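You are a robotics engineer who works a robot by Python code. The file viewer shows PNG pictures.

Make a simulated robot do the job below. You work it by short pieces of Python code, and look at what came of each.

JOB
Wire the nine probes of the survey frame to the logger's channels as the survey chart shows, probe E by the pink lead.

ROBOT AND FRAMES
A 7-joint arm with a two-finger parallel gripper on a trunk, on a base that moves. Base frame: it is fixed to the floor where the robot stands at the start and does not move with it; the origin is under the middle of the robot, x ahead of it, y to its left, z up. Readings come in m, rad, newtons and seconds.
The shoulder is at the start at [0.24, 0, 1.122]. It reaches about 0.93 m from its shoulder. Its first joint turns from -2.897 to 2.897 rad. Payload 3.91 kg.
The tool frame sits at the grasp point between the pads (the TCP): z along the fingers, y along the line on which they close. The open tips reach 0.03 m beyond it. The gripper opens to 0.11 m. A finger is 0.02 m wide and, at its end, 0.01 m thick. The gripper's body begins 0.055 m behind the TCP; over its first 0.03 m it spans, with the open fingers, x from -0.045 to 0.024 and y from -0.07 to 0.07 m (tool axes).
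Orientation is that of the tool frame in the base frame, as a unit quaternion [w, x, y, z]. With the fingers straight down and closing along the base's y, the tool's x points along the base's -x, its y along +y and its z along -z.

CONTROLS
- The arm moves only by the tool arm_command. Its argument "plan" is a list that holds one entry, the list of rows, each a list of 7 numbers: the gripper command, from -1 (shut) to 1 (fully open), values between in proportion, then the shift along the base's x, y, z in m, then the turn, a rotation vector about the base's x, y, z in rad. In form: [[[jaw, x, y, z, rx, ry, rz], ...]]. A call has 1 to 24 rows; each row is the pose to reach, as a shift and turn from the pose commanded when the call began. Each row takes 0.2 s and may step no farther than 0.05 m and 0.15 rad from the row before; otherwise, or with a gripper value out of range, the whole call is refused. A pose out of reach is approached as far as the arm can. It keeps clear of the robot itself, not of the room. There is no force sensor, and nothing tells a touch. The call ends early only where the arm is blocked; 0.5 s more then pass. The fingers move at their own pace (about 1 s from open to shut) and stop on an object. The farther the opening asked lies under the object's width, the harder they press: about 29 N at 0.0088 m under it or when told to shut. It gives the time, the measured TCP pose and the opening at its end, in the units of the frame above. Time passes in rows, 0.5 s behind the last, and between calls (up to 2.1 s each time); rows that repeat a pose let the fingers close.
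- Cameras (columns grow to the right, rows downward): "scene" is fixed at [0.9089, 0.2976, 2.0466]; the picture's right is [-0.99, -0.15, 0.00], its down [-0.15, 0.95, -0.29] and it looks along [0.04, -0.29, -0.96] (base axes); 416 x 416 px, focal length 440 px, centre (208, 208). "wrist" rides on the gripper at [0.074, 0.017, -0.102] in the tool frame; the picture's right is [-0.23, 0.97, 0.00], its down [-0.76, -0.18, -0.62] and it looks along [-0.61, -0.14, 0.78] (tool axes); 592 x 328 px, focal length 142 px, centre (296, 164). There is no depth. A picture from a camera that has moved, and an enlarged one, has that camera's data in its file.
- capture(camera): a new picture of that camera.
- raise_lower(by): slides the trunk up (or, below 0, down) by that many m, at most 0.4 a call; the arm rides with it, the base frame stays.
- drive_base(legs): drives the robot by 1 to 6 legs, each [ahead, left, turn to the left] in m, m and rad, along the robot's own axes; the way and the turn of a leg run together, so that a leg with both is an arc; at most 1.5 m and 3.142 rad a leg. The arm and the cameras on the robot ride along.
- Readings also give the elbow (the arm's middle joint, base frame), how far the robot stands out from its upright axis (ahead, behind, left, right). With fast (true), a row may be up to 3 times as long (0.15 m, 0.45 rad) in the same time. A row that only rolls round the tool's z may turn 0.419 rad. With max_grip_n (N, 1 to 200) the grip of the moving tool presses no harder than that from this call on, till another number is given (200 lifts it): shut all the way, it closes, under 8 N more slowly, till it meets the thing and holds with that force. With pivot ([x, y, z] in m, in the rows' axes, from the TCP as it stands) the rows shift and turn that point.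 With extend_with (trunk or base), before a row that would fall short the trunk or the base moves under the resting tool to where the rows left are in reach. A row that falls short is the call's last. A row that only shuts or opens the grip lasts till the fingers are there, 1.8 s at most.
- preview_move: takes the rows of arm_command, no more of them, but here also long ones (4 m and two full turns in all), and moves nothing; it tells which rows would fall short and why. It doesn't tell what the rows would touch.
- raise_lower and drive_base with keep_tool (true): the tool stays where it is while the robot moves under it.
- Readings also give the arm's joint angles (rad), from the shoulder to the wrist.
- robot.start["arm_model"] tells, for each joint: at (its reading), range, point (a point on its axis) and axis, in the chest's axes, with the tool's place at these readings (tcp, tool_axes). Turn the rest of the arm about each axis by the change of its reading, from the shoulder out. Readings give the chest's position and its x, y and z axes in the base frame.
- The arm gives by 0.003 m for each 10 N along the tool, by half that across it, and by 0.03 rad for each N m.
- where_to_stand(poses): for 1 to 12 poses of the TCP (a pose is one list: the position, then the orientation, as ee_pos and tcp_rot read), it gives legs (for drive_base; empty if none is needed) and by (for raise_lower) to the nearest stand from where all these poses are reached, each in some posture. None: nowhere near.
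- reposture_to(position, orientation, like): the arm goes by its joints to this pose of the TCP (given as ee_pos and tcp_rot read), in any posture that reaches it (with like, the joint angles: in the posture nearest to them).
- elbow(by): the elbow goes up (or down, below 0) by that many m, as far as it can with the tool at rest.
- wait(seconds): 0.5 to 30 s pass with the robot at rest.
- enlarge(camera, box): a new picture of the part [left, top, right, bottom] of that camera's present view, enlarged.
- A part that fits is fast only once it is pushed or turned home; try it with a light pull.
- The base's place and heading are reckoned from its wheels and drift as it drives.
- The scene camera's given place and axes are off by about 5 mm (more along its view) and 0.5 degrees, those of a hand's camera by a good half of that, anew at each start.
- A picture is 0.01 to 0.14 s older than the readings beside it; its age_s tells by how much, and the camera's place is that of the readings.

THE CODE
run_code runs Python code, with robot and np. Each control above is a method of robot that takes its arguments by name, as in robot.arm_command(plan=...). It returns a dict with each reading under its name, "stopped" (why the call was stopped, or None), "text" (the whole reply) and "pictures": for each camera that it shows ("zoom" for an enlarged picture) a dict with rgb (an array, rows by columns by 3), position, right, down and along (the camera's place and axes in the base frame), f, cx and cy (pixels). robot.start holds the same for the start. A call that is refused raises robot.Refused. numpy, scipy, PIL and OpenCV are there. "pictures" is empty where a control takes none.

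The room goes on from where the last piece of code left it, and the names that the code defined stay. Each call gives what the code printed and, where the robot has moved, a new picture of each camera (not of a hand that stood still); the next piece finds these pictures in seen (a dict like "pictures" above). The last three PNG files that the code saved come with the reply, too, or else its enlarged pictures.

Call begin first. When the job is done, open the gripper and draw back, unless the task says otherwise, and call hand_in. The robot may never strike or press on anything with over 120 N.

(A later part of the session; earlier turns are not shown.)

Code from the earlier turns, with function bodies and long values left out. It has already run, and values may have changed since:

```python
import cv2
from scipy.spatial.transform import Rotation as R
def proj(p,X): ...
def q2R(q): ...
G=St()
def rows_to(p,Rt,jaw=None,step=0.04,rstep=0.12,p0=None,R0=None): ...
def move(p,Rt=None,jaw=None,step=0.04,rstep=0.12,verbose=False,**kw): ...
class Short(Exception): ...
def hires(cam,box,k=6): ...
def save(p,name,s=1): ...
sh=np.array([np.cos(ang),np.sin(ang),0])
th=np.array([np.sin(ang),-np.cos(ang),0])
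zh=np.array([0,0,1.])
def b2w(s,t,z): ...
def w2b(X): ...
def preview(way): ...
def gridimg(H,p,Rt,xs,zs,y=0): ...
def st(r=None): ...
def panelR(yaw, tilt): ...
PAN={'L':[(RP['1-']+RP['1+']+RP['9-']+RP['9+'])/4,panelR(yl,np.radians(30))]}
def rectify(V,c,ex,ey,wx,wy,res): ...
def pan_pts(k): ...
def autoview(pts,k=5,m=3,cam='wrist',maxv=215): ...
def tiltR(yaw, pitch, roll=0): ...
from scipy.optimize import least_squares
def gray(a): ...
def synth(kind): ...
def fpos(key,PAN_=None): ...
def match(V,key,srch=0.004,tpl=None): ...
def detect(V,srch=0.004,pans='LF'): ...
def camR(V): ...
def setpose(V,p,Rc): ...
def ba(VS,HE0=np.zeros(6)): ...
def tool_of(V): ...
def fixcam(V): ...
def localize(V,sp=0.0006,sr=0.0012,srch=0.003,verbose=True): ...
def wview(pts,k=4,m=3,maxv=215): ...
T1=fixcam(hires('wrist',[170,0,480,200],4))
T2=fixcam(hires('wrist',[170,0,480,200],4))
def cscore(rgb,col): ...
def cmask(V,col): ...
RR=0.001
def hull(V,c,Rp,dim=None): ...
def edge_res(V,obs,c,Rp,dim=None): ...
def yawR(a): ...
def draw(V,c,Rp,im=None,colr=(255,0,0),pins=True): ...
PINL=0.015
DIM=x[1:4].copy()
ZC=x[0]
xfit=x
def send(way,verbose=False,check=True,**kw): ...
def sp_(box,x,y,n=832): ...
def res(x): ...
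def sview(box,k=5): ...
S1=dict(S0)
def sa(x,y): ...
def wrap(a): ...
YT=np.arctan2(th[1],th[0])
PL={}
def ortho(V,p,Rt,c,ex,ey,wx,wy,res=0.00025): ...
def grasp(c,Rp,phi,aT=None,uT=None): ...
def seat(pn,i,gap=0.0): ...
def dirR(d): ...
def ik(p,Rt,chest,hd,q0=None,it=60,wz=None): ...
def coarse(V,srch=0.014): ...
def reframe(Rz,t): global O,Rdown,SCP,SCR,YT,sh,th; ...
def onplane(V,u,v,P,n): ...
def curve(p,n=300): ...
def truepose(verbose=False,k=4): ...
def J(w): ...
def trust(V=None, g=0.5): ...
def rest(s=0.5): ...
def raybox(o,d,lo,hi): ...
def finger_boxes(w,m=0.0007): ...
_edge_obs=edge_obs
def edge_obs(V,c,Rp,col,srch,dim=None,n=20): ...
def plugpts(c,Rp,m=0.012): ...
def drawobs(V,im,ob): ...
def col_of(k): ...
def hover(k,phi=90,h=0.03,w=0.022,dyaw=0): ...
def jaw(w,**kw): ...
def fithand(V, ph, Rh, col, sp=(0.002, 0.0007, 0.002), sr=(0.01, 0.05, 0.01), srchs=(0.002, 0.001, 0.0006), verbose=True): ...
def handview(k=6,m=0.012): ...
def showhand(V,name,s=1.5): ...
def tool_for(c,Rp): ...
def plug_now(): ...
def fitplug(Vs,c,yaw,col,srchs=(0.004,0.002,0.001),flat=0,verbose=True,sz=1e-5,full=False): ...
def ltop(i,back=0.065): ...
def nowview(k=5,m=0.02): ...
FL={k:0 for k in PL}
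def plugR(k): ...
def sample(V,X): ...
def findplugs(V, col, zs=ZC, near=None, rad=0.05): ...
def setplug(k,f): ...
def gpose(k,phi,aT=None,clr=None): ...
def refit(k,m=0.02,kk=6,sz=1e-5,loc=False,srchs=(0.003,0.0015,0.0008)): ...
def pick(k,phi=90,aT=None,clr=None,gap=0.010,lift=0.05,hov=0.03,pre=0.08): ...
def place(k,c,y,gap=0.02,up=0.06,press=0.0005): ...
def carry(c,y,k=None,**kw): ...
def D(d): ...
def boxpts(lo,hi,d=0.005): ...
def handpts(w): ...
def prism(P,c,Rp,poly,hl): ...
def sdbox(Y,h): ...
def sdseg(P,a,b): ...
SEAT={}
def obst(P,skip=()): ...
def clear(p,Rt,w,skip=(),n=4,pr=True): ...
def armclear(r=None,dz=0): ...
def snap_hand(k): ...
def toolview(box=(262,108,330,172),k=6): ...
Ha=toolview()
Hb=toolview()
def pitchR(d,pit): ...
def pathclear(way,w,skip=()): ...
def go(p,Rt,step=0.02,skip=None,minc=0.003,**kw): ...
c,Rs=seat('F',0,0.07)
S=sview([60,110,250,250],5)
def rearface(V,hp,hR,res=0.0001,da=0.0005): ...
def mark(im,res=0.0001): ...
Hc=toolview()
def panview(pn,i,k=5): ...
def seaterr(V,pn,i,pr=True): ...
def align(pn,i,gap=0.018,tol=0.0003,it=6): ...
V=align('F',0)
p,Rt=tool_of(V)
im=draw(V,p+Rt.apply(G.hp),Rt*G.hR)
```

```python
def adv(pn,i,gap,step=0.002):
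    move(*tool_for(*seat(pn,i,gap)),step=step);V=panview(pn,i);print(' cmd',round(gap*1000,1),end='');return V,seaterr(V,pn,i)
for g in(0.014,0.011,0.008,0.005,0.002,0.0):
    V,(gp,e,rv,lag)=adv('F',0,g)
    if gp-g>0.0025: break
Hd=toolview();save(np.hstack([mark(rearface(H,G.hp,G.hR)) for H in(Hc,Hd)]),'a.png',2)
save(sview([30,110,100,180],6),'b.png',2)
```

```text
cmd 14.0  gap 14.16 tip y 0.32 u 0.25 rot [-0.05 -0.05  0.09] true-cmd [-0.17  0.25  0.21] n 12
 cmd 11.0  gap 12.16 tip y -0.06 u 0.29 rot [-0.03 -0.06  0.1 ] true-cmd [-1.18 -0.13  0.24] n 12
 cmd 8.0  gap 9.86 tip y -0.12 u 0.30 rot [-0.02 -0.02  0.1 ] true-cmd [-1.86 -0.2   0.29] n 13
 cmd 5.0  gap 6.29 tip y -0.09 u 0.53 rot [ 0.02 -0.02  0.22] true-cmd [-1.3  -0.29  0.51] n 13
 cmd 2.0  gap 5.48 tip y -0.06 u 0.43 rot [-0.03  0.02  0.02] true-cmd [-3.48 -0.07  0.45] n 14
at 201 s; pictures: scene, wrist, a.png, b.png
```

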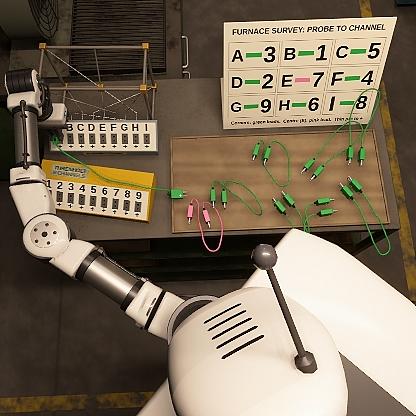

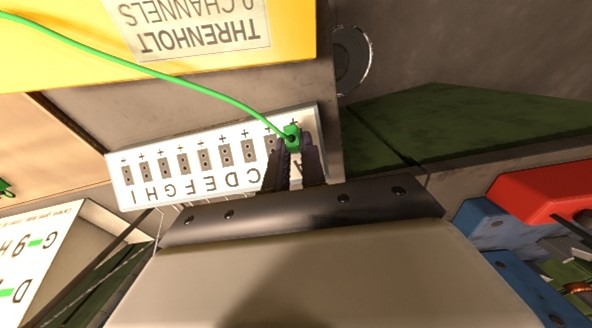

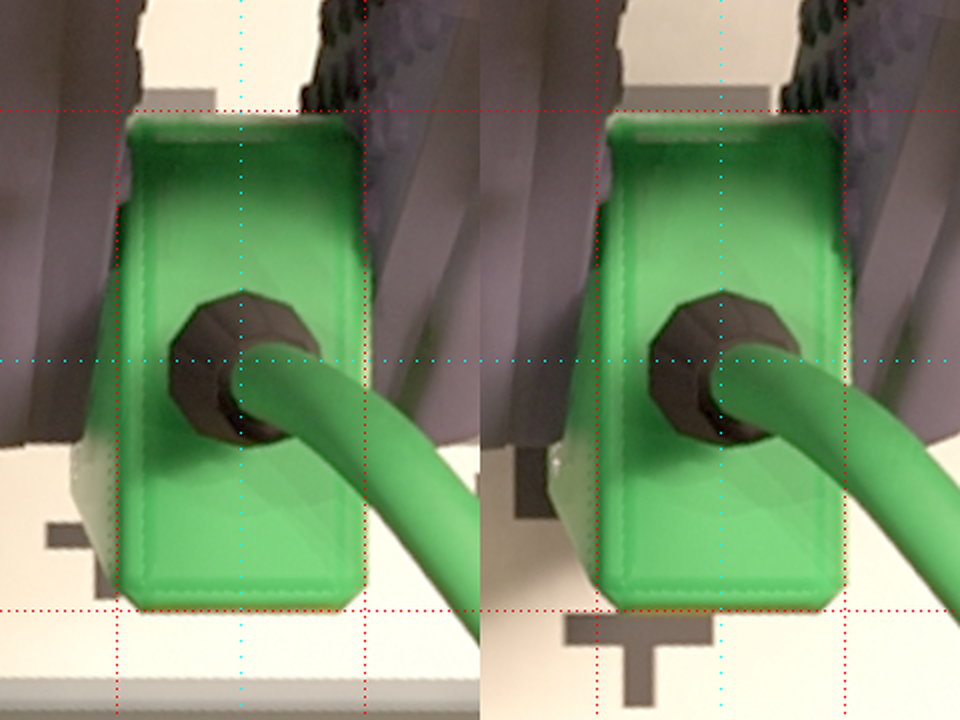

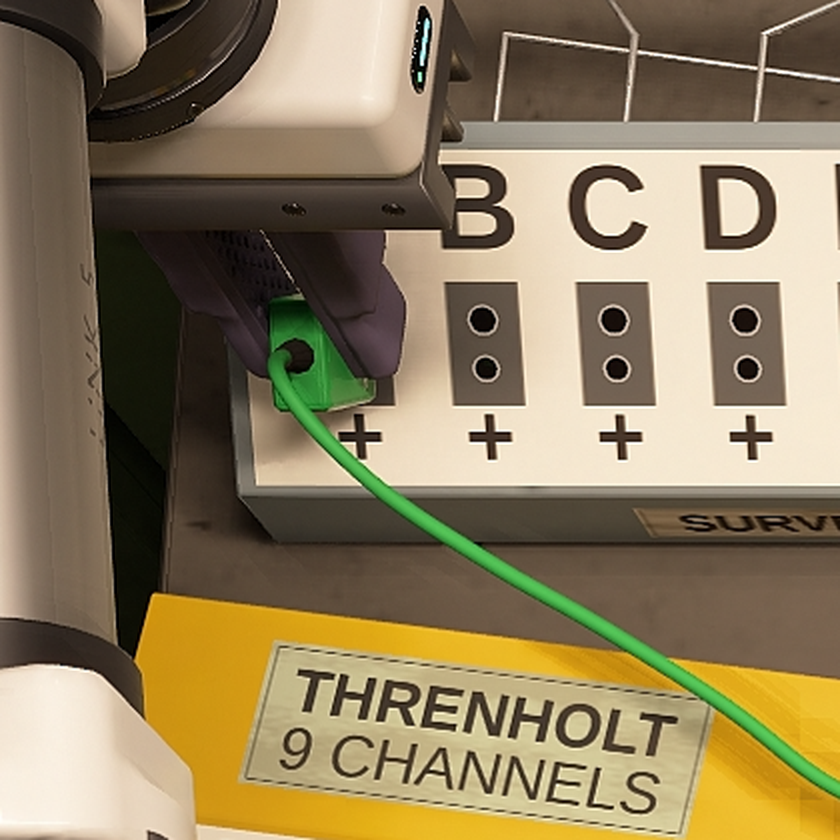

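```python
for g in(0.0,-0.002,-0.004,-0.006):
    V,(gp,e,rv,lag)=adv('F',0,g)
    if gp-g>0.007 or (gp<0.001 and gp-g>0.004): break
Hd=toolview();save(np.hstack([mark(rearface(H,G.hp,G.hR)) for H in(Hc,Hd)]),'a.png',2)
save(sview([30,110,100,180],6),'b.png',2)
```

```text
cmd 0.0  gap 4.86 tip y -0.03 u 0.49 rot [-0.04  0.11  0.11] true-cmd [-4.83 -0.12  0.59] n 14
 cmd -2.0  gap 3.94 tip y -0.06 u 0.42 rot [-0.04  0.1   0.16] true-cmd [-5.9  -0.18  0.51] n 14
 cmd -4.0  gap 1.10 tip y -0.03 u 0.32 rot [-0.01  0.23  0.34] true-cmd [-5.03 -0.33  0.52] n 14
 cmd -6.0  gap -0.21 tip y 0.00 u 0.32 rot [-0.    0.25  0.39] true-cmd [-5.71 -0.34  0.54] n 14
at 203 s; pictures: scene, wrist, a.png, b.png
```

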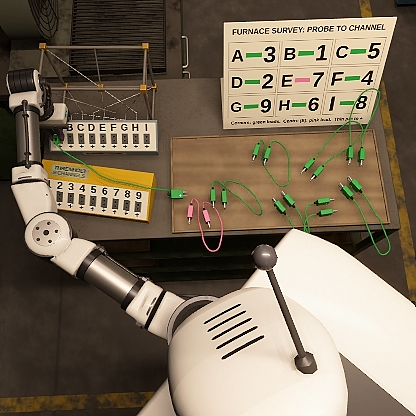

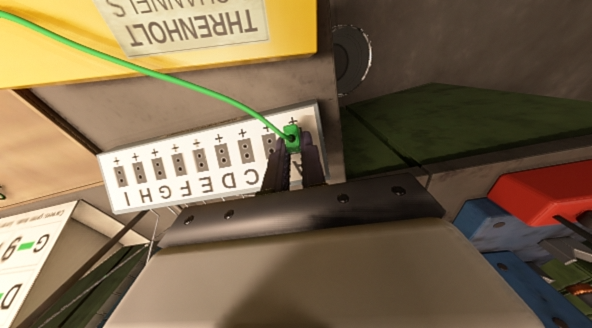

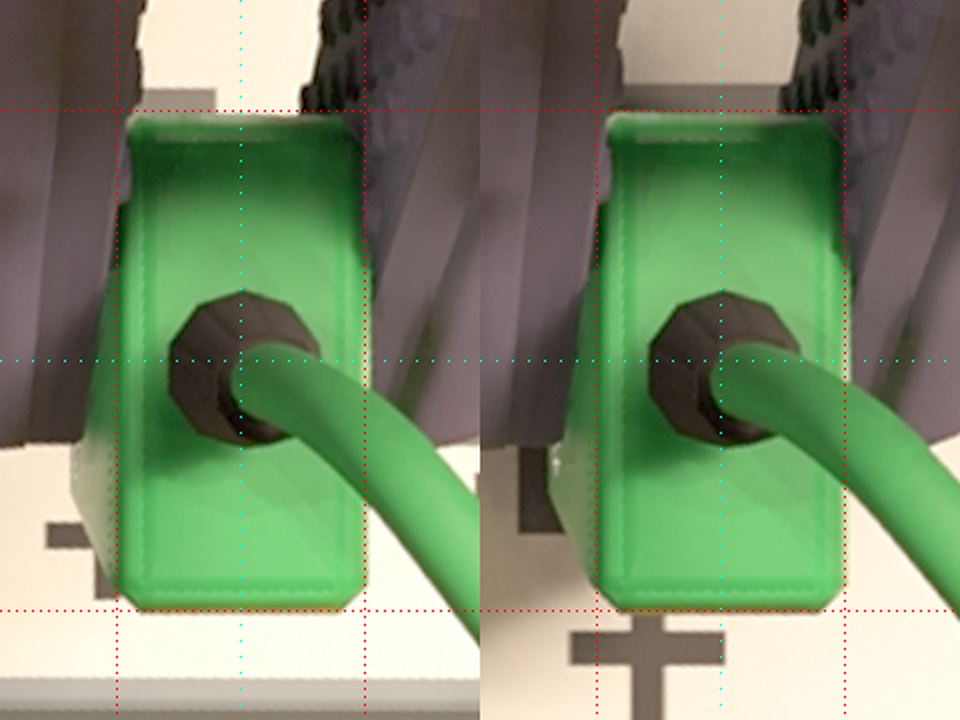

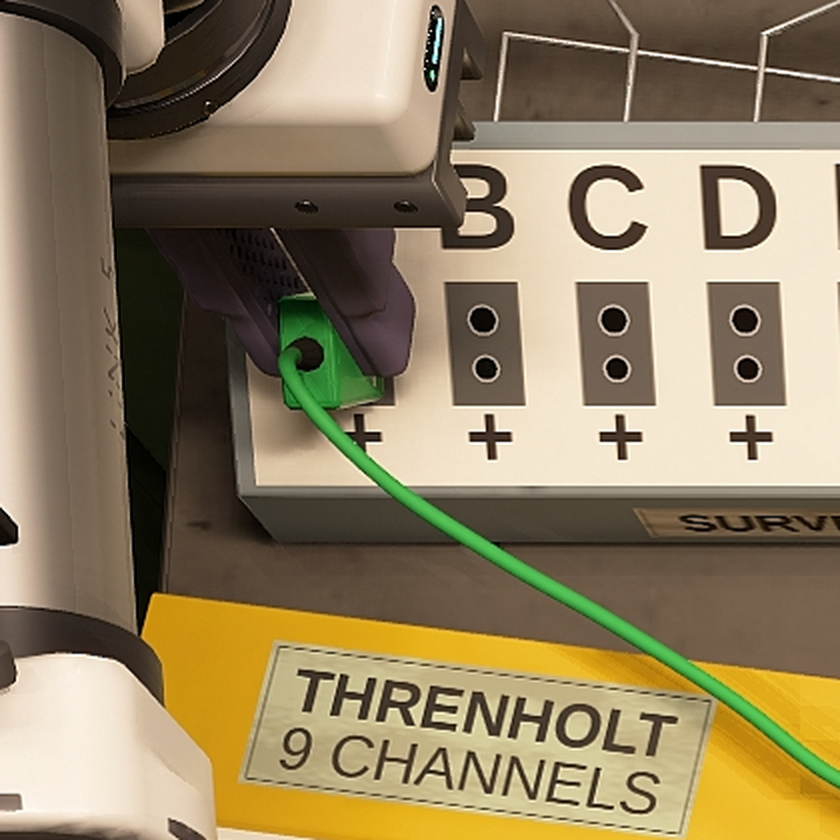

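```python
for g in(-0.008,-0.002,0.0015,-0.005,-0.0005):
    V,(gp,e,rv,lag)=adv('F',0,g)
jaw(0.021);rest();SEAT['1a']=('F',0)
n=PAN['F'][1][:,2]
move(G.p+n*0.045,step=0.01);rest()
V=panview('F',0,6);trust(V,1.0);c,Rs=seat('F',0);save(draw(V,c,Rs),'a.png',1.2)
go(b2w(0.80,0.17,1.13),tiltR(0,0),skip=());rest()
S=sview([30,110,250,250],5);save(S,'b.png',1.2);f=findplugs(S,'g')
```

```text
cmd -8.0  gap -0.34 tip y -0.04 u 0.29 rot [-0.03  0.27  0.32] true-cmd [-7.57 -0.32  0.53] n 14
 cmd -2.0  gap -0.42 tip y -0.07 u 0.33 rot [-0.01  0.09  0.1 ] true-cmd [-1.55 -0.15  0.41] n 14
 cmd 1.5  gap -0.36 tip y -0.05 u 0.35 rot [-0.   -0.16  0.14] true-cmd [ 1.81 -0.18  0.21] n 14
 cmd -5.0  gap -0.36 tip y -0.05 u 0.35 rot [-0.04  0.01  0.13] true-cmd [-4.64 -0.15  0.36] n 14
 cmd -0.5  gap -0.25 tip y -0.01 u 0.37 rot [ 0.   -0.19  0.23] true-cmd [-0.31 -0.22  0.2 ] n 14
  path clear 20.3 ('finger', '1a')
  found [0.4818 0.1014 0.9251] dir 179 flat 0 inl 61 iou 0.83 [255. 113.]
  found [0.5792 0.1147 0.9191] dir -92 flat -1 inl 63 iou 0.94 [ 70. 142.]
  found [0.452  0.0959 0.9251] dir 180 flat 0 inl 65 iou 0.83 [254. 103.]
at 212 s; pictures: scene, wrist, a.png, b.png
```

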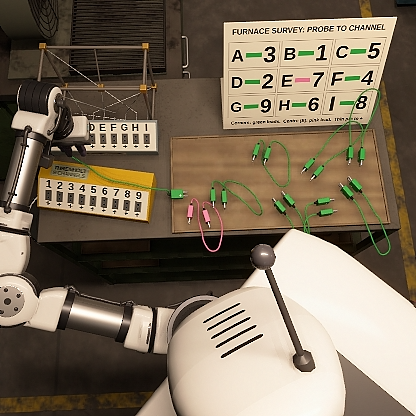

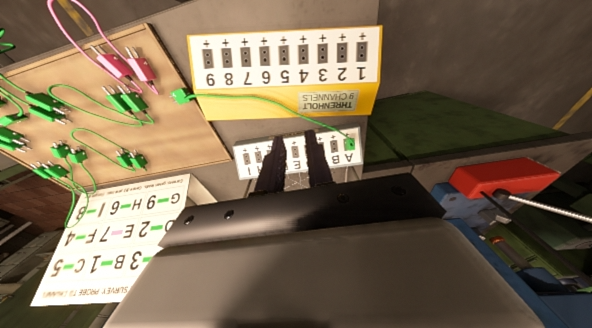

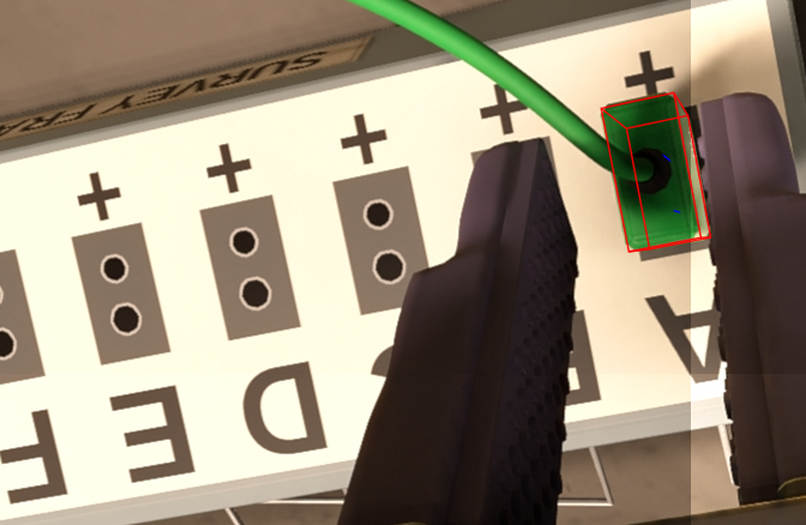

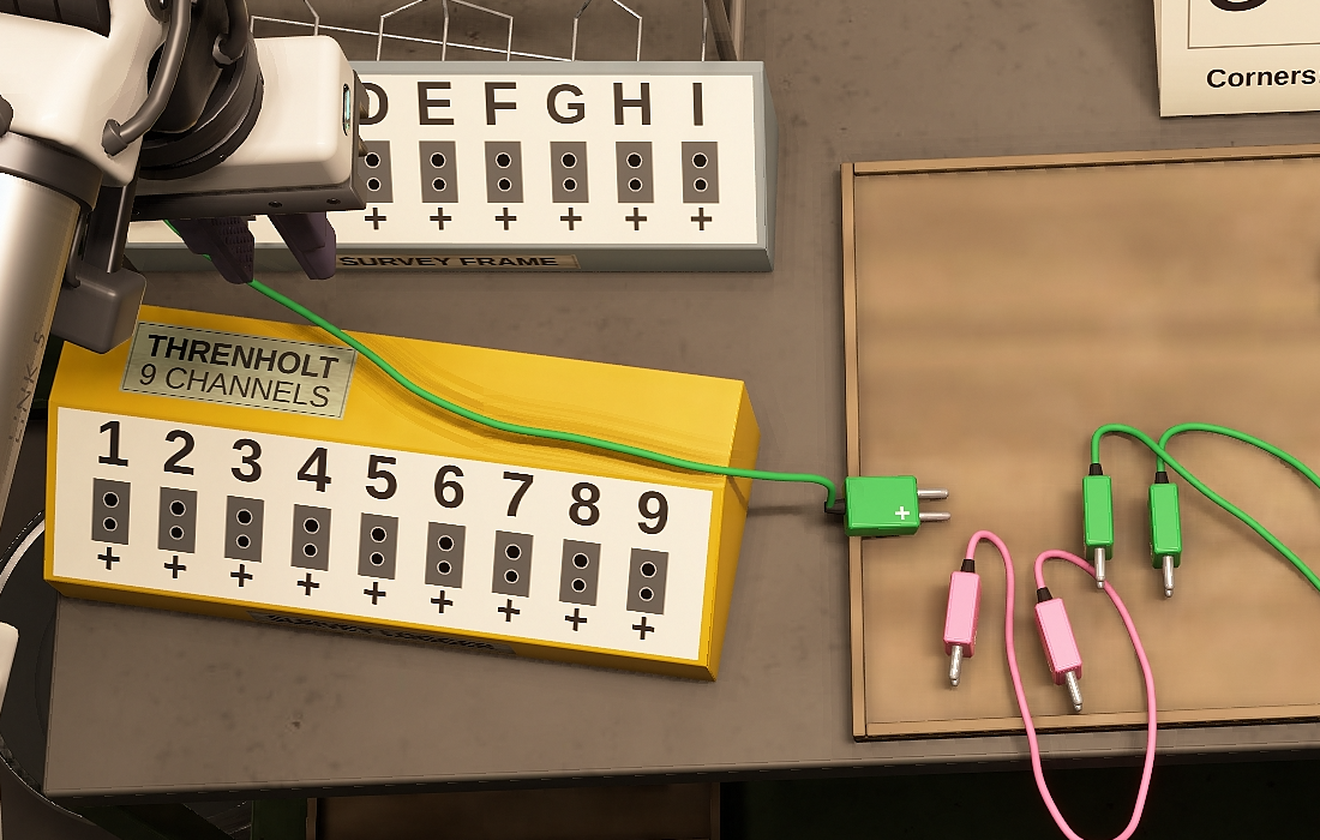

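```python
setplug('1b',f[1])
def fit6(Vs,c,Rp,col,srchs=(0.004,0.002,0.001,0.0007),sp=0.005,sr=0.2,free=True):
    n=len(Vs);x=np.zeros(6+3*n)
    def pose(x,j=None): return c+x[:3]+(0 if j is None else x[6+3*j:9+3*j]),Rp*R.from_rotvec(x[3:6])
    for srch in srchs:
        ob=[edge_obs(V,*pose(x,j),col,srch) for j,V in enumerate(Vs)]
        f=lambda x: np.concatenate([edge_res(V,o,*pose(x,j))/(srch*0.25) for j,(V,o) in enumerate(zip(Vs,ob))]+[x[:3]/sp,x[3:6]/sr,x[6:]/0.0004])
        s=least_squares(f,x,loss='cauchy',x_scale=[1e-3]*3+[0.05]*3+[1e-3]*3*n);x=s.x
    for j,(V,o) in enumerate(zip(Vs,ob)): V['ob']=o;V['im']=drawobs(V,draw(V,*pose(x,j)),o)
    e=abs(s.fun[:-6-3*n])*srch*0.25;c2,R2=pose(x);a=R2.apply([1,0,0])
    sd=np.sqrt(np.diag(np.linalg.inv(s.jac.T@s.jac)))
    print('fit6',w2b(c2),'dir %.1f pitch %.1f'%(np.degrees(wrap(np.arctan2(a[1],a[0])-YT)),np.degrees(-np.arcsin(a[2]))),'u.z %.3f y.z %.3f'%(R2.apply([0,0,1])[2],R2.apply([0,1,0])[2]),'inl',int((e<0.0003).sum()),'of',len(e),'sd',np.round(sd[:3]*1000,2),np.round(np.degrees(sd[3:6]),2))
    return c2,R2
c=PL['1b'][0]
Sx=sview([155,170,200,215],6)
move(b2w(0.60,0.12,1.06),tiltR(0,10));move(b2w(0.57,0.09,1.01),tiltR(0,15));rest();Wa=wview(plugpts(c,plugR('1b'),0.02),6);trust(Wa)
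move(b2w(0.57,0.11,1.03),tiltR(-60,0));move(b2w(0.56,0.115,1.0),tiltR(-90,0));rest();Wb=wview(plugpts(c,plugR('1b'),0.02),6);trust(Wb)
c2,R2=fit6([Sx,Wa,Wb],c+zh*0.002,plugR('1b'),'g')
save(Sx['im'],'a.png',3);save(Wa['im'],'b.png',1.5);save(Wb['im'],'c.png',1.5)
```

```text
fit6 [0.5789 0.1133 0.9233] dir -88.5 pitch 10.9 u.z -0.016 y.z -0.982 inl 185 of 192 sd [0.32 0.39 0.57] [0.46 0.16 0.38]
at 219 s; pictures: scene, wrist, a.png, b.png, c.png
```

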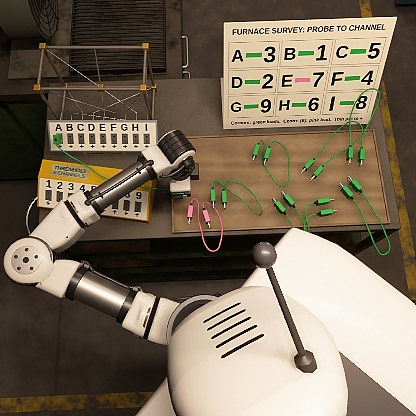

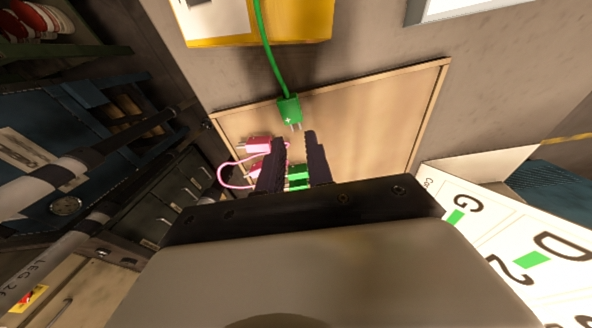

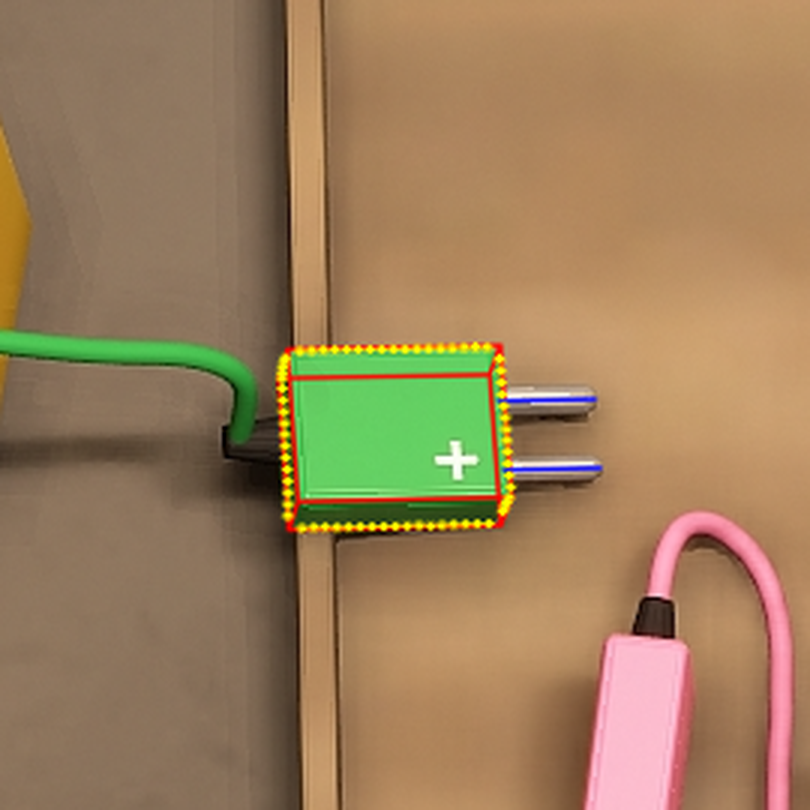

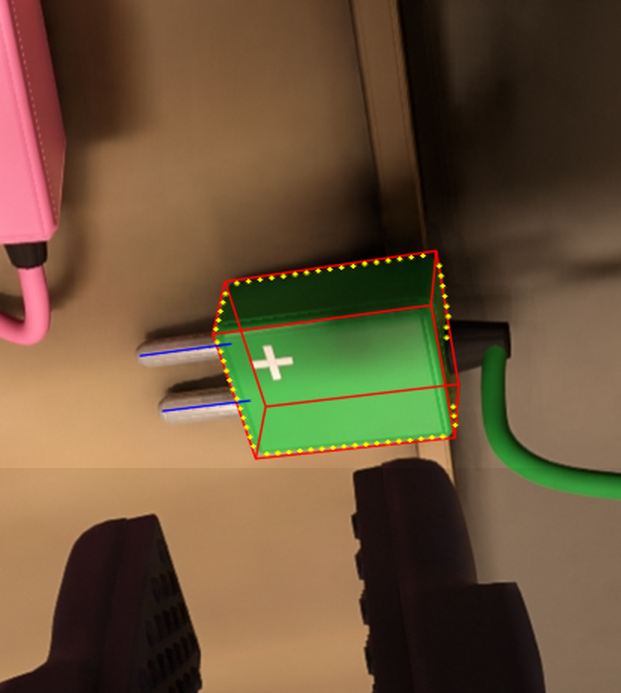

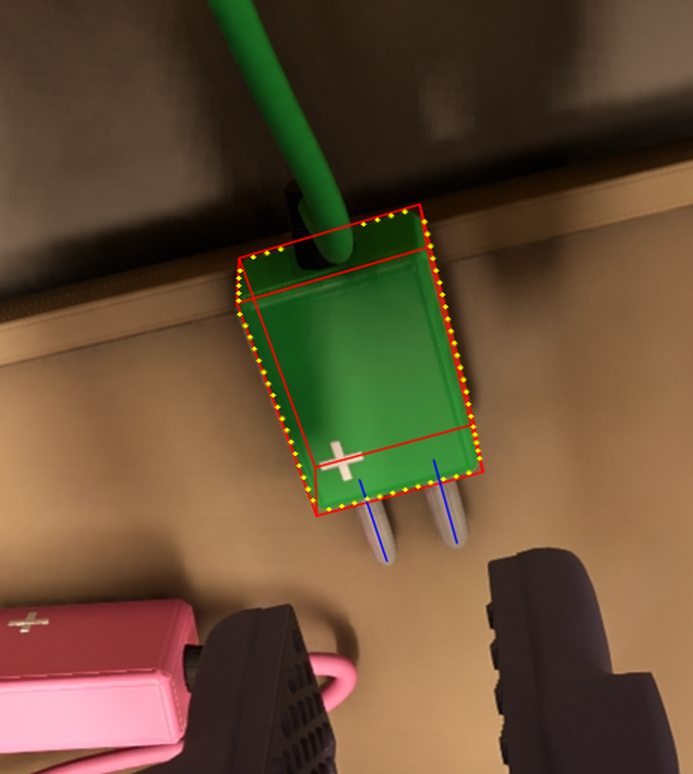

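```python
def gp6(c,Rp,fl,phi,aT=None,clr=0.002):
    Rv=Rp*R.from_rotvec([-fl*np.pi/2,0,0]);hh=DIM[1]/2 if fl else DIM[2]/2
    return grasp(c,Rv,phi,aT,-hh+clr+0.0105*abs(np.cos(np.radians(phi))))
for phi in(44,48,52):
    p,Rt=gp6(c2,R2,-1,phi,aT=0.001);print(phi);clear(p,Rt,0.035,('1b',))
    p3,R3=gp6(*seat('L',2),-1,phi,aT=0.001);clear(p3,R3,0.033,('1b',))
    ch=np.array(G.last['chest position']);hd=np.arctan2(G.last['chest axes'][0][1],G.last['chest axes'][0][0])
    print(ik(p,Rt,ch,hd,G.last['joint angles'])[:2],ik(p3,R3,ch,hd,[-0.6,1.7,1.5,1.8,-1.7,-1.6,1.2])[:2])
```

```text
44
  clear [(1.9, 'cam', 'logger'), (3.6, 'finger', 'rim'), (5.0, 'body', 'logger'), (7.3, 'finger', 'tray')]
  clear [(7.9, 'finger', 'logger'), (39.0, 'finger', 'bench'), (47.8, 'body', 'logger'), (69.4, 'body', 'bench')]
(array([-0.7247,  1.3264,  1.553 ,  2.0896, -1.8883, -1.3819,  1.0066]), np.float64(5.482700017505921e-05)) (array([-1.034 ,  1.7041,  1.799 ,  2.4298, -0.5591, -1.3505,  0.7318]), np.float64(5.9422095415926836e-05))
48
  clear [(3.4, 'finger', 'rim'), (7.4, 'finger', 'tray'), (9.1, 'body', 'logger'), (10.8, 'cam', 'logger')]
  clear [(7.4, 'finger', 'logger'), (38.5, 'finger', 'bench'), (41.1, 'body', 'logger'), (64.6, 'body', 'bench')]
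(array([-0.7027,  1.3623,  1.5542,  2.1112, -1.8501, -1.3854,  0.9601]), np.float64(1.6341422968966934e-05)) (array([-0.9852,  1.7294,  1.8462,  2.4363, -0.4938, -1.4179,  0.6519]), np.float64(3.8529200556346664e-07))
52
  clear [(3.3, 'finger', 'rim'), (7.5, 'finger', 'tray'), (13.0, 'body', 'logger'), (13.2, 'finger', 'bench')]
  clear [(7.0, 'finger', 'logger'), (34.4, 'body', 'logger'), (38.1, 'finger', 'bench'), (59.7, 'body', 'bench')]
(array([-0.6786,  1.3982,  1.5568,  2.1314, -1.8126, -1.3916,  0.9125]), np.float64(4.974590786129237e-06)) (array([-0.9314,  1.7517,  1.8952,  2.4373, -0.4388, -1.491 ,  0.5782]), np.float64(1.9062169011635503e-06))
at 219 s; pictures: none, as the robot has not moved
```

```python
def snap6(k,c,Rp,fl):
    Rt=R.from_rotvec(0.5*(q2R(G.last['tcp_rot'])*G.R.inv()).as_rotvec())*G.R
    Rv=Rp*R.from_rotvec([-fl*np.pi/2,0,0]);hp=Rt.inv().apply(c-G.p);hp[1]=0
    a=Rt.inv().apply(Rv.apply([1,0,0]));a[1]=0;a/=np.linalg.norm(a);l=np.array([0,1.,0])*np.sign(Rt.apply([0,1,0])@Rv.apply([0,1,0]))
    G.hp=hp;G.hR=R.from_matrix(np.array([a,l,np.cross(a,l)]).T)*R.from_rotvec([fl*np.pi/2,0,0]);G.k=k
G.k='1b'
p,Rt=gp6(c2,R2,-1,49,aT=0.001,clr=0.0015)
move(p+zh*0.06,Rt,jaw=J(0.035));trust();go(p+zh*0.022,Rt);rest();armclear(dz=-0.022)
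Wc=wview(plugpts(c2,R2,0.02),6);trust(Wc,0.8)
c3,R3=fit6([Sx,Wa,Wb,Wc],c2,R2,'g',srchs=(0.002,0.001,0.0007));save(Wc['im'],'a.png',1.5)
p,Rt=gp6(c3,R3,-1,49,aT=0.001,clr=0.0015)
go(p+zh*0.006,Rt,step=0.008,minc=0.002);trust(g=0.3);go(p,Rt,step=0.003,minc=0.002);rest()
Wd=wview(plugpts(c2,R2,0.02),6);trust(Wd,0.5);save(draw(Wd,c3,R3),'b.png',1.5)
```

```text
path clear 21.3 ('finger', '3a')
  arm clear [(102, 'logger'), (143, 'bench'), (163, 'frame')] elbow [ 0.8726 -0.1975  1.0936]
fit6 [0.579  0.1135 0.9219] dir -88.5 pitch 10.9 u.z -0.011 y.z -0.982 inl 200 of 208 sd [0.35 0.32 0.47] [0.38 0.17 0.37]
  path clear 7.3 ('finger', 'rim')
  path clear 1.8 ('finger', 'rim')
Traceback (most recent call last):
  File "code61", line 13, in <module>
    go(p+zh*0.006,Rt,step=0.008,minc=0.002);trust(g=0.3);go(p,Rt,step=0.003,minc=0.002);rest()
                                                         ~~^^^^^^^^^^^^^^^^^^^^^^^^^^^^
  File "code53", line 6, in go
    if pathclear(way,G.last['width'],skip)<minc: raise Short('clearance')
                                                 ^^^^^^^^^^^^^^^^^^^^^^^^
Short: clearance
at 223 s; pictures: scene, wrist, a.png
```

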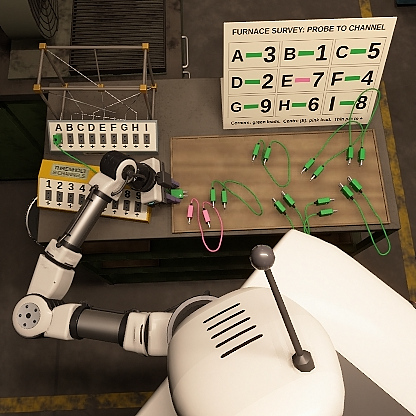

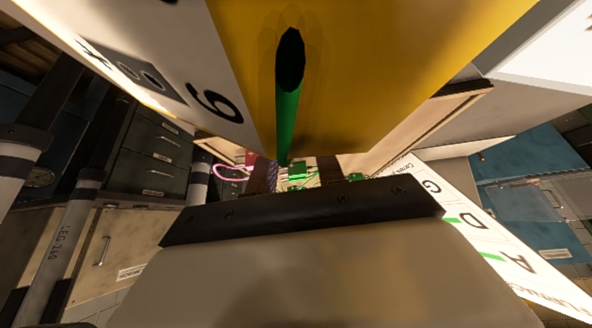

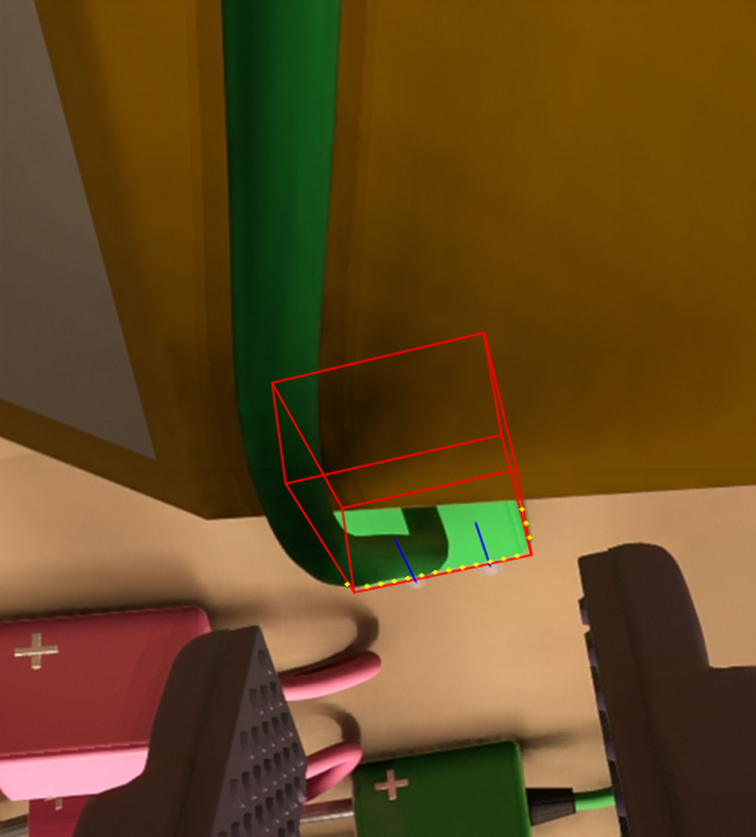

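```python
go(p+zh*0.0005,Rt,step=0.003,minc=0.001);rest();trust(g=0.3)
jaw(0);rest();print(G.last['width']);snap6('1b',c3,R3,-1)
move(G.p+zh*0.012,step=0.004);move(G.p+zh*0.09+sh*0.03,step=0.02);rest()
H=toolview((255,100,335,175));save(draw(H,G.hp,G.hR),'a.png',2);print(G.hp)
```

```text
path clear 2.2 ('finger', 'rim')
0.0238
[0.0026 0.     0.0313]
at 229 s; pictures: scene, wrist, a.png
```

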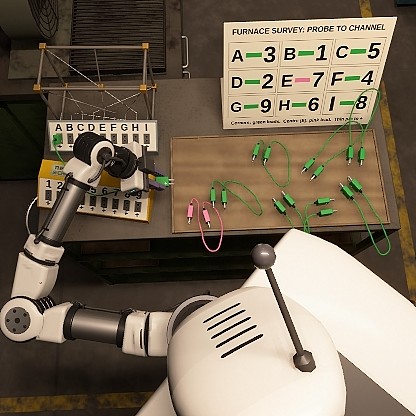

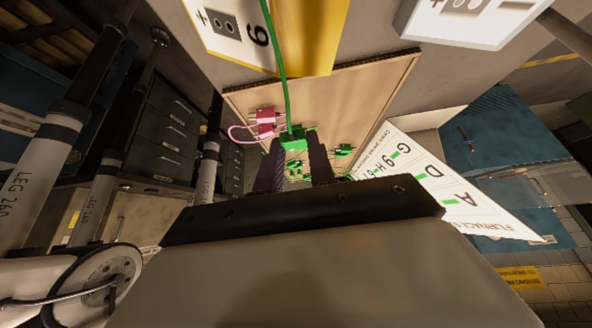

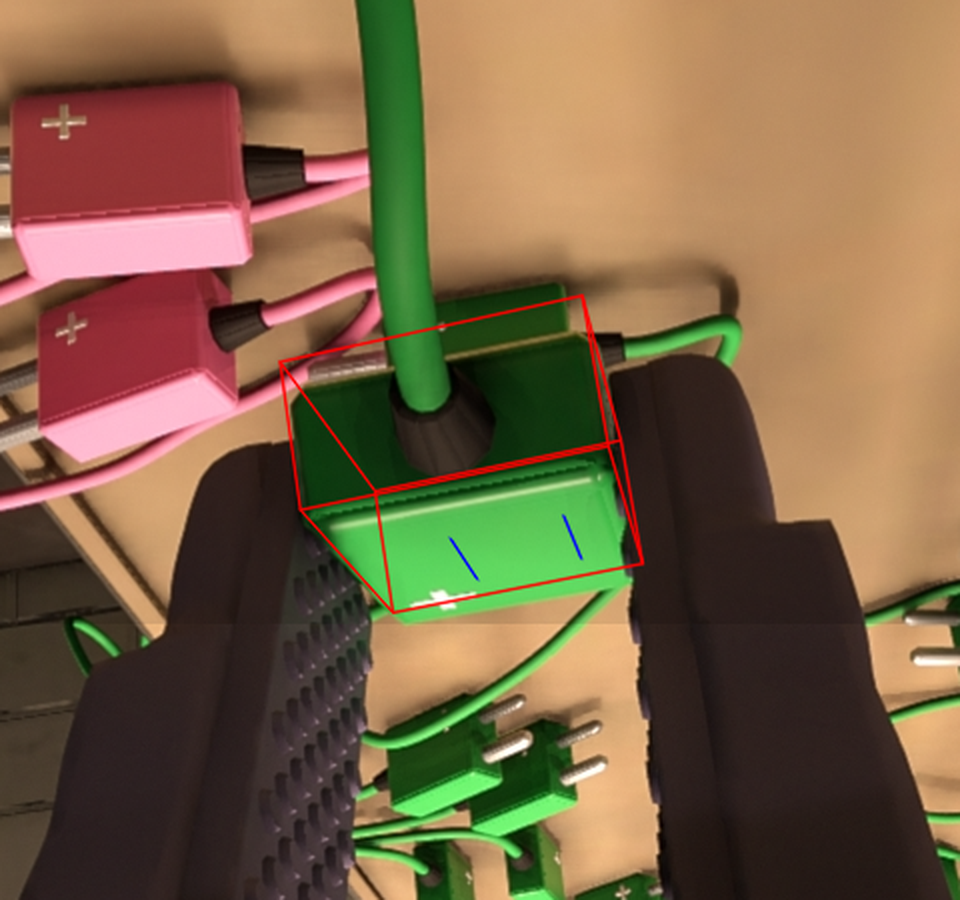

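```python
sets=[([Sx,Wa,Wb],c3,R3)]+[([T1,T2],np.array([xfit[4+3*k],xfit[5+3*k],ZC]),yawR(xfit[6+3*k])) for k in range(4)]
obs_=[[_edge_obs(V,c,Rp,'g',0.0015,None,20) for V in Vs] for Vs,c,Rp in sets]
RR0=RR
def f(x):
    global RR
    RR=x[3];out=[]
    for i,((Vs,c,Rp),ob) in enumerate(zip(sets,obs_)):
        d=x[4+6*i:10+6*i]
        for j,(V,o) in enumerate(zip(Vs,ob)): out.append(edge_res(V,o,c+d[:3]+(x[34+3*j:37+3*j] if i==0 else 0),Rp*R.from_rotvec(d[3:]),x[:3])/0.0001)
        if i: out.append(d[3:5]/0.002)
    return np.concatenate(out+[x[34:]/0.0004])
s=least_squares(f,np.r_[DIM,RR,np.zeros(39)],loss='cauchy',x_scale=1e-3);print(s.x[:4]*1000,np.sqrt(np.diag(np.linalg.inv(s.jac.T@s.jac)))[:4]*1000,np.median(abs(s.fun)),s.x[12:34:6]*1000);RR=RR0
sdim=s.x[:4].copy()
move(G.p+sh*0.012+th*0.07+zh*0.01);rest()
H=toolview((255,100,335,175));cw,Rw=plug_now();u0=proj(S1,cw);Sy=sview([u0[0]-25,u0[1]-25,u0[0]+25,u0[1]+25],6)
save(H,'a.png',1.6);save(draw(Sy,cw,Rw),'b.png',2.5)
```

```text
[32.4321 12.8503 24.7832  1.8582] [0.0518 0.0815 0.0775 0.1444] 0.5781643031676045 [0.2046 0.0802 0.0601 0.0082]
at 230 s; pictures: scene, wrist, a.png, b.png
```

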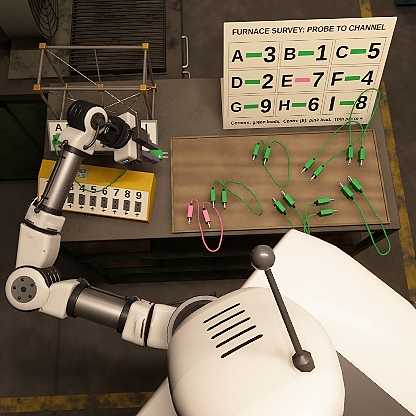

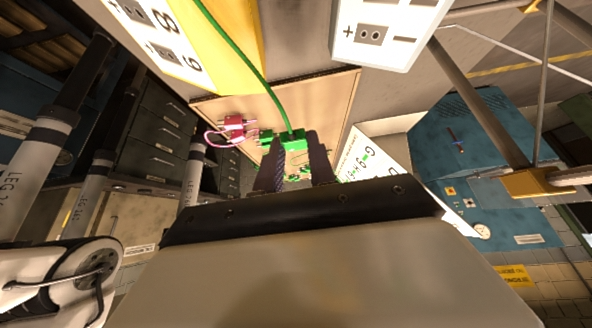

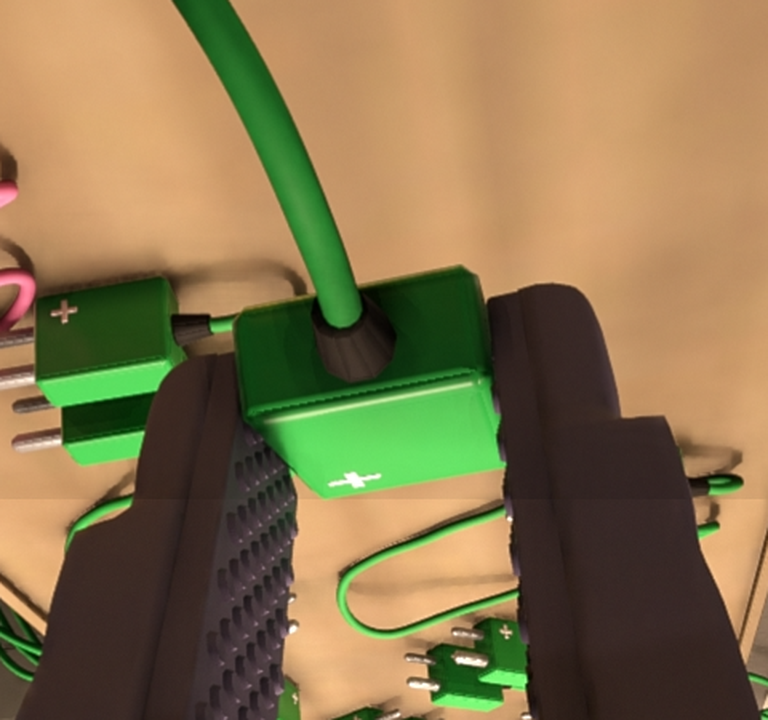

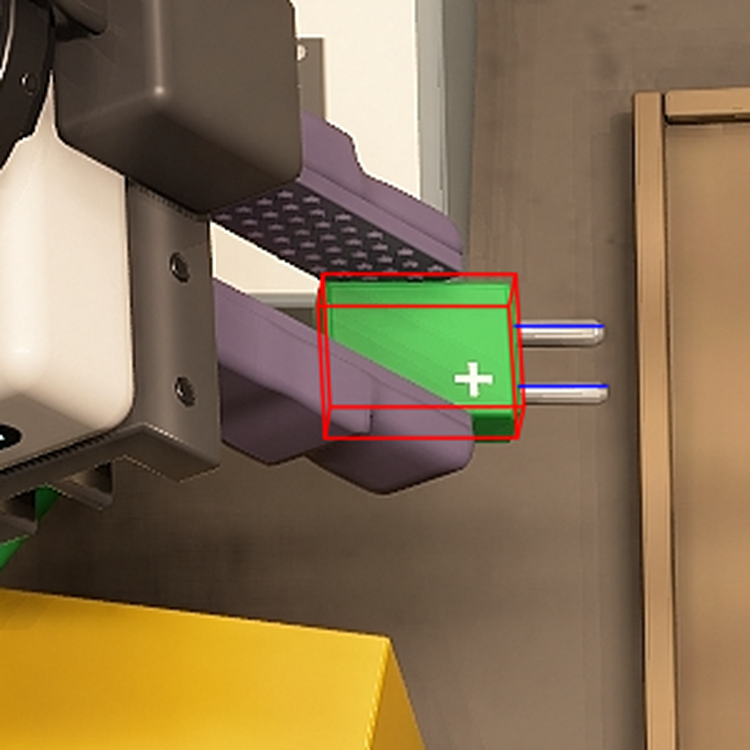

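```python
DIM=np.array([0.0324,0.0128,0.0248]);RR=0.0018;DZ=(DIM[2]-DIM[1])/2
def inhand(H,sa=0.0005,sn=0.003,spit=0.08,srchs=(0.004,0.002,0.001,0.0006),upd=True):
    fl=FL[G.k];sp=(sa,sn,0.0003) if fl else (sa,0.0003,sn);sr=(0.008,0.008,spit) if fl else (0.008,spit,0.008)
    hp,hR=fithand(H,G.hp,G.hR,col_of(G.k),sp,sr,srchs)
    if upd: G.hp,G.hR=hp,hR
    return drawobs(H,draw(H,hp,hR),H['ob'])
im=inhand(H);save(im,'a.png',2);print(G.hp,np.degrees(np.arccos(G.hR.apply([1,0,0])[2])))
```

```text
in hand: d mm [ 1.52 -1.64 -0.15] deg [ 0.72 -0.24  1.03] n 27 inl 27
[ 0.0003 -0.0001  0.0311] 47.79028180208942
at 230 s; pictures: a.png
```

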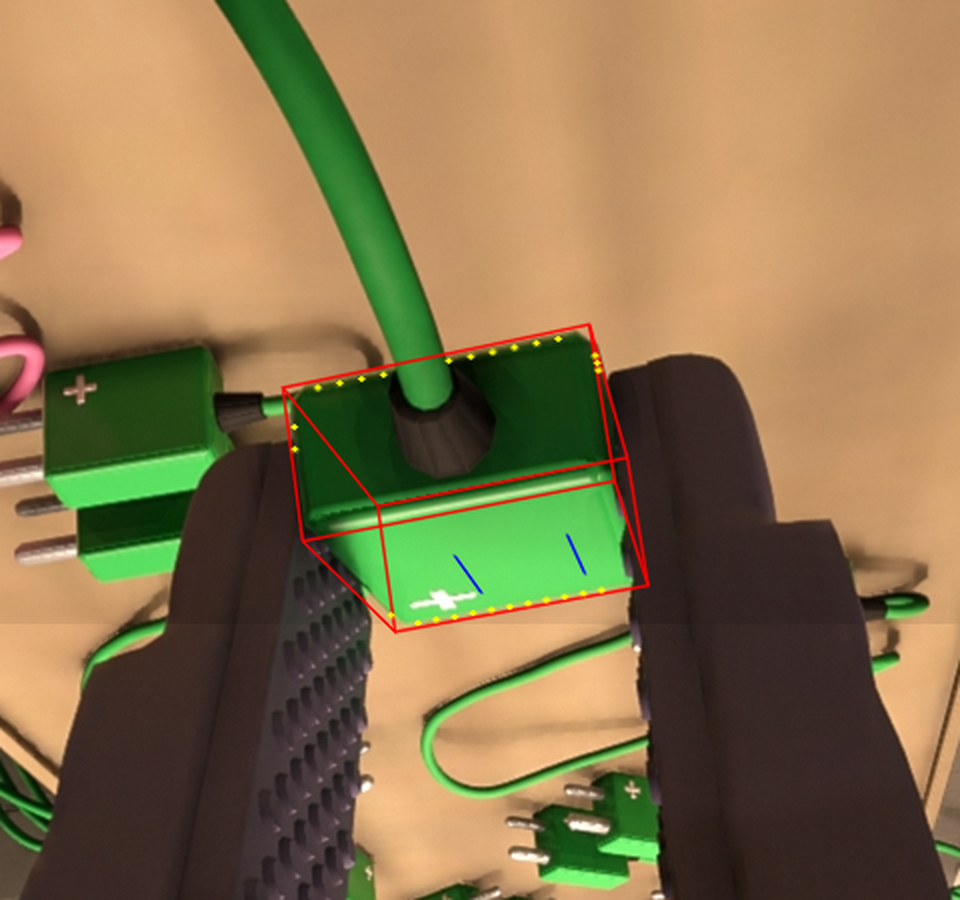

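```python
G.hp=G.hp-G.hR.apply([0.0012,0,0]);im=inhand(H,sa=0.0001);print(G.hp,np.degrees(np.arccos(G.hR.apply([1,0,0])[2])))
c,Rs=seat('L',2,0.07);pT,RT=tool_for(c,Rs);print(w2b(pT),np.degrees((RT*G.R.inv()).as_rotvec()))
mid=b2w(0.76,0.14,1.10);Rm=R.from_rotvec((RT*G.R.inv()).as_rotvec()*0.5)*G.R
w=rows_to(mid,Rm)+rows_to(pT,RT,p0=mid,R0=Rm);print(len(w),preview(w));pathclear(w,0.024,('1b',))
```

```text
in hand: d mm [ 0.01 -0.42  0.08] deg [ 0.16 -0.12  0.43] n 27 inl 26
[ 0.0009 -0.0001  0.03  ] 47.3641848471028
[0.8447 0.0535 1.0443] [-15.8656 -77.6497   9.5778]
12 every row is in reach
  path clear 60.2 ('finger', 'logger')
at 230 s; pictures: scene, wrist
```

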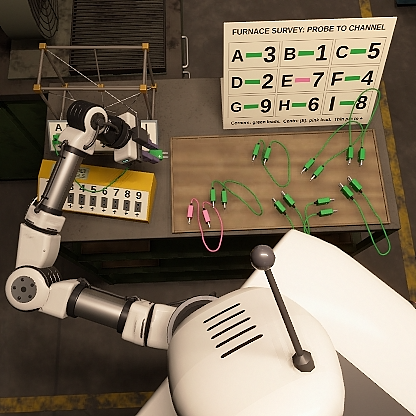

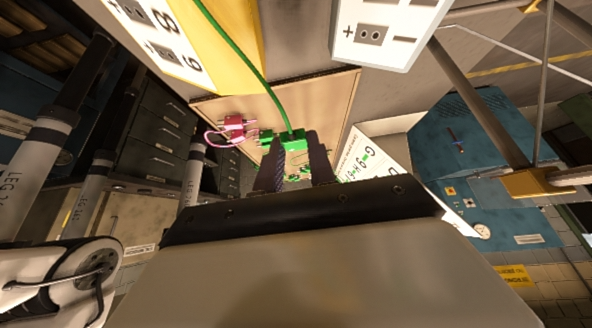

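```python
move(mid,Rm,step=0.025,rstep=0.1);move(pT,RT,step=0.025,rstep=0.1,verbose=True);trust();armclear()
go(*tool_for(*seat('L',2,0.035)),step=0.012);rest();armclear()
V=panview('L',2);seaterr(V,'L',2);trust(V,1.0);p,Rt=tool_of(V);save(draw(V,p+Rt.apply(G.hp),Rt*G.hR),'a.png',1.2)
save(sview([10,110,170,250],5),'b.png',1.3)
```

```text
err mm [1.2 0.5 1.7] mrad [ 1. -0. -5.] w 0.0238 q [-1.166, 1.735, 1.59, 2.515, -0.707, -1.424, 0.838]
  arm clear [(195, 'logger'), (211, 'bench'), (229, 'rim')] elbow [ 0.8623 -0.3661  1.2144]
  path clear 42.8 ('finger', 'logger')
  arm clear [(158, 'logger'), (178, 'bench'), (197, 'rim')] elbow [ 0.8715 -0.339   1.1973]
  gap 34.19 tip y -1.47 u 0.29 rot [-0.29  0.13  0.12] true-cmd [ 0.86 -1.58  0.52] n 9
at 235 s; pictures: scene, wrist, a.png, b.png
```

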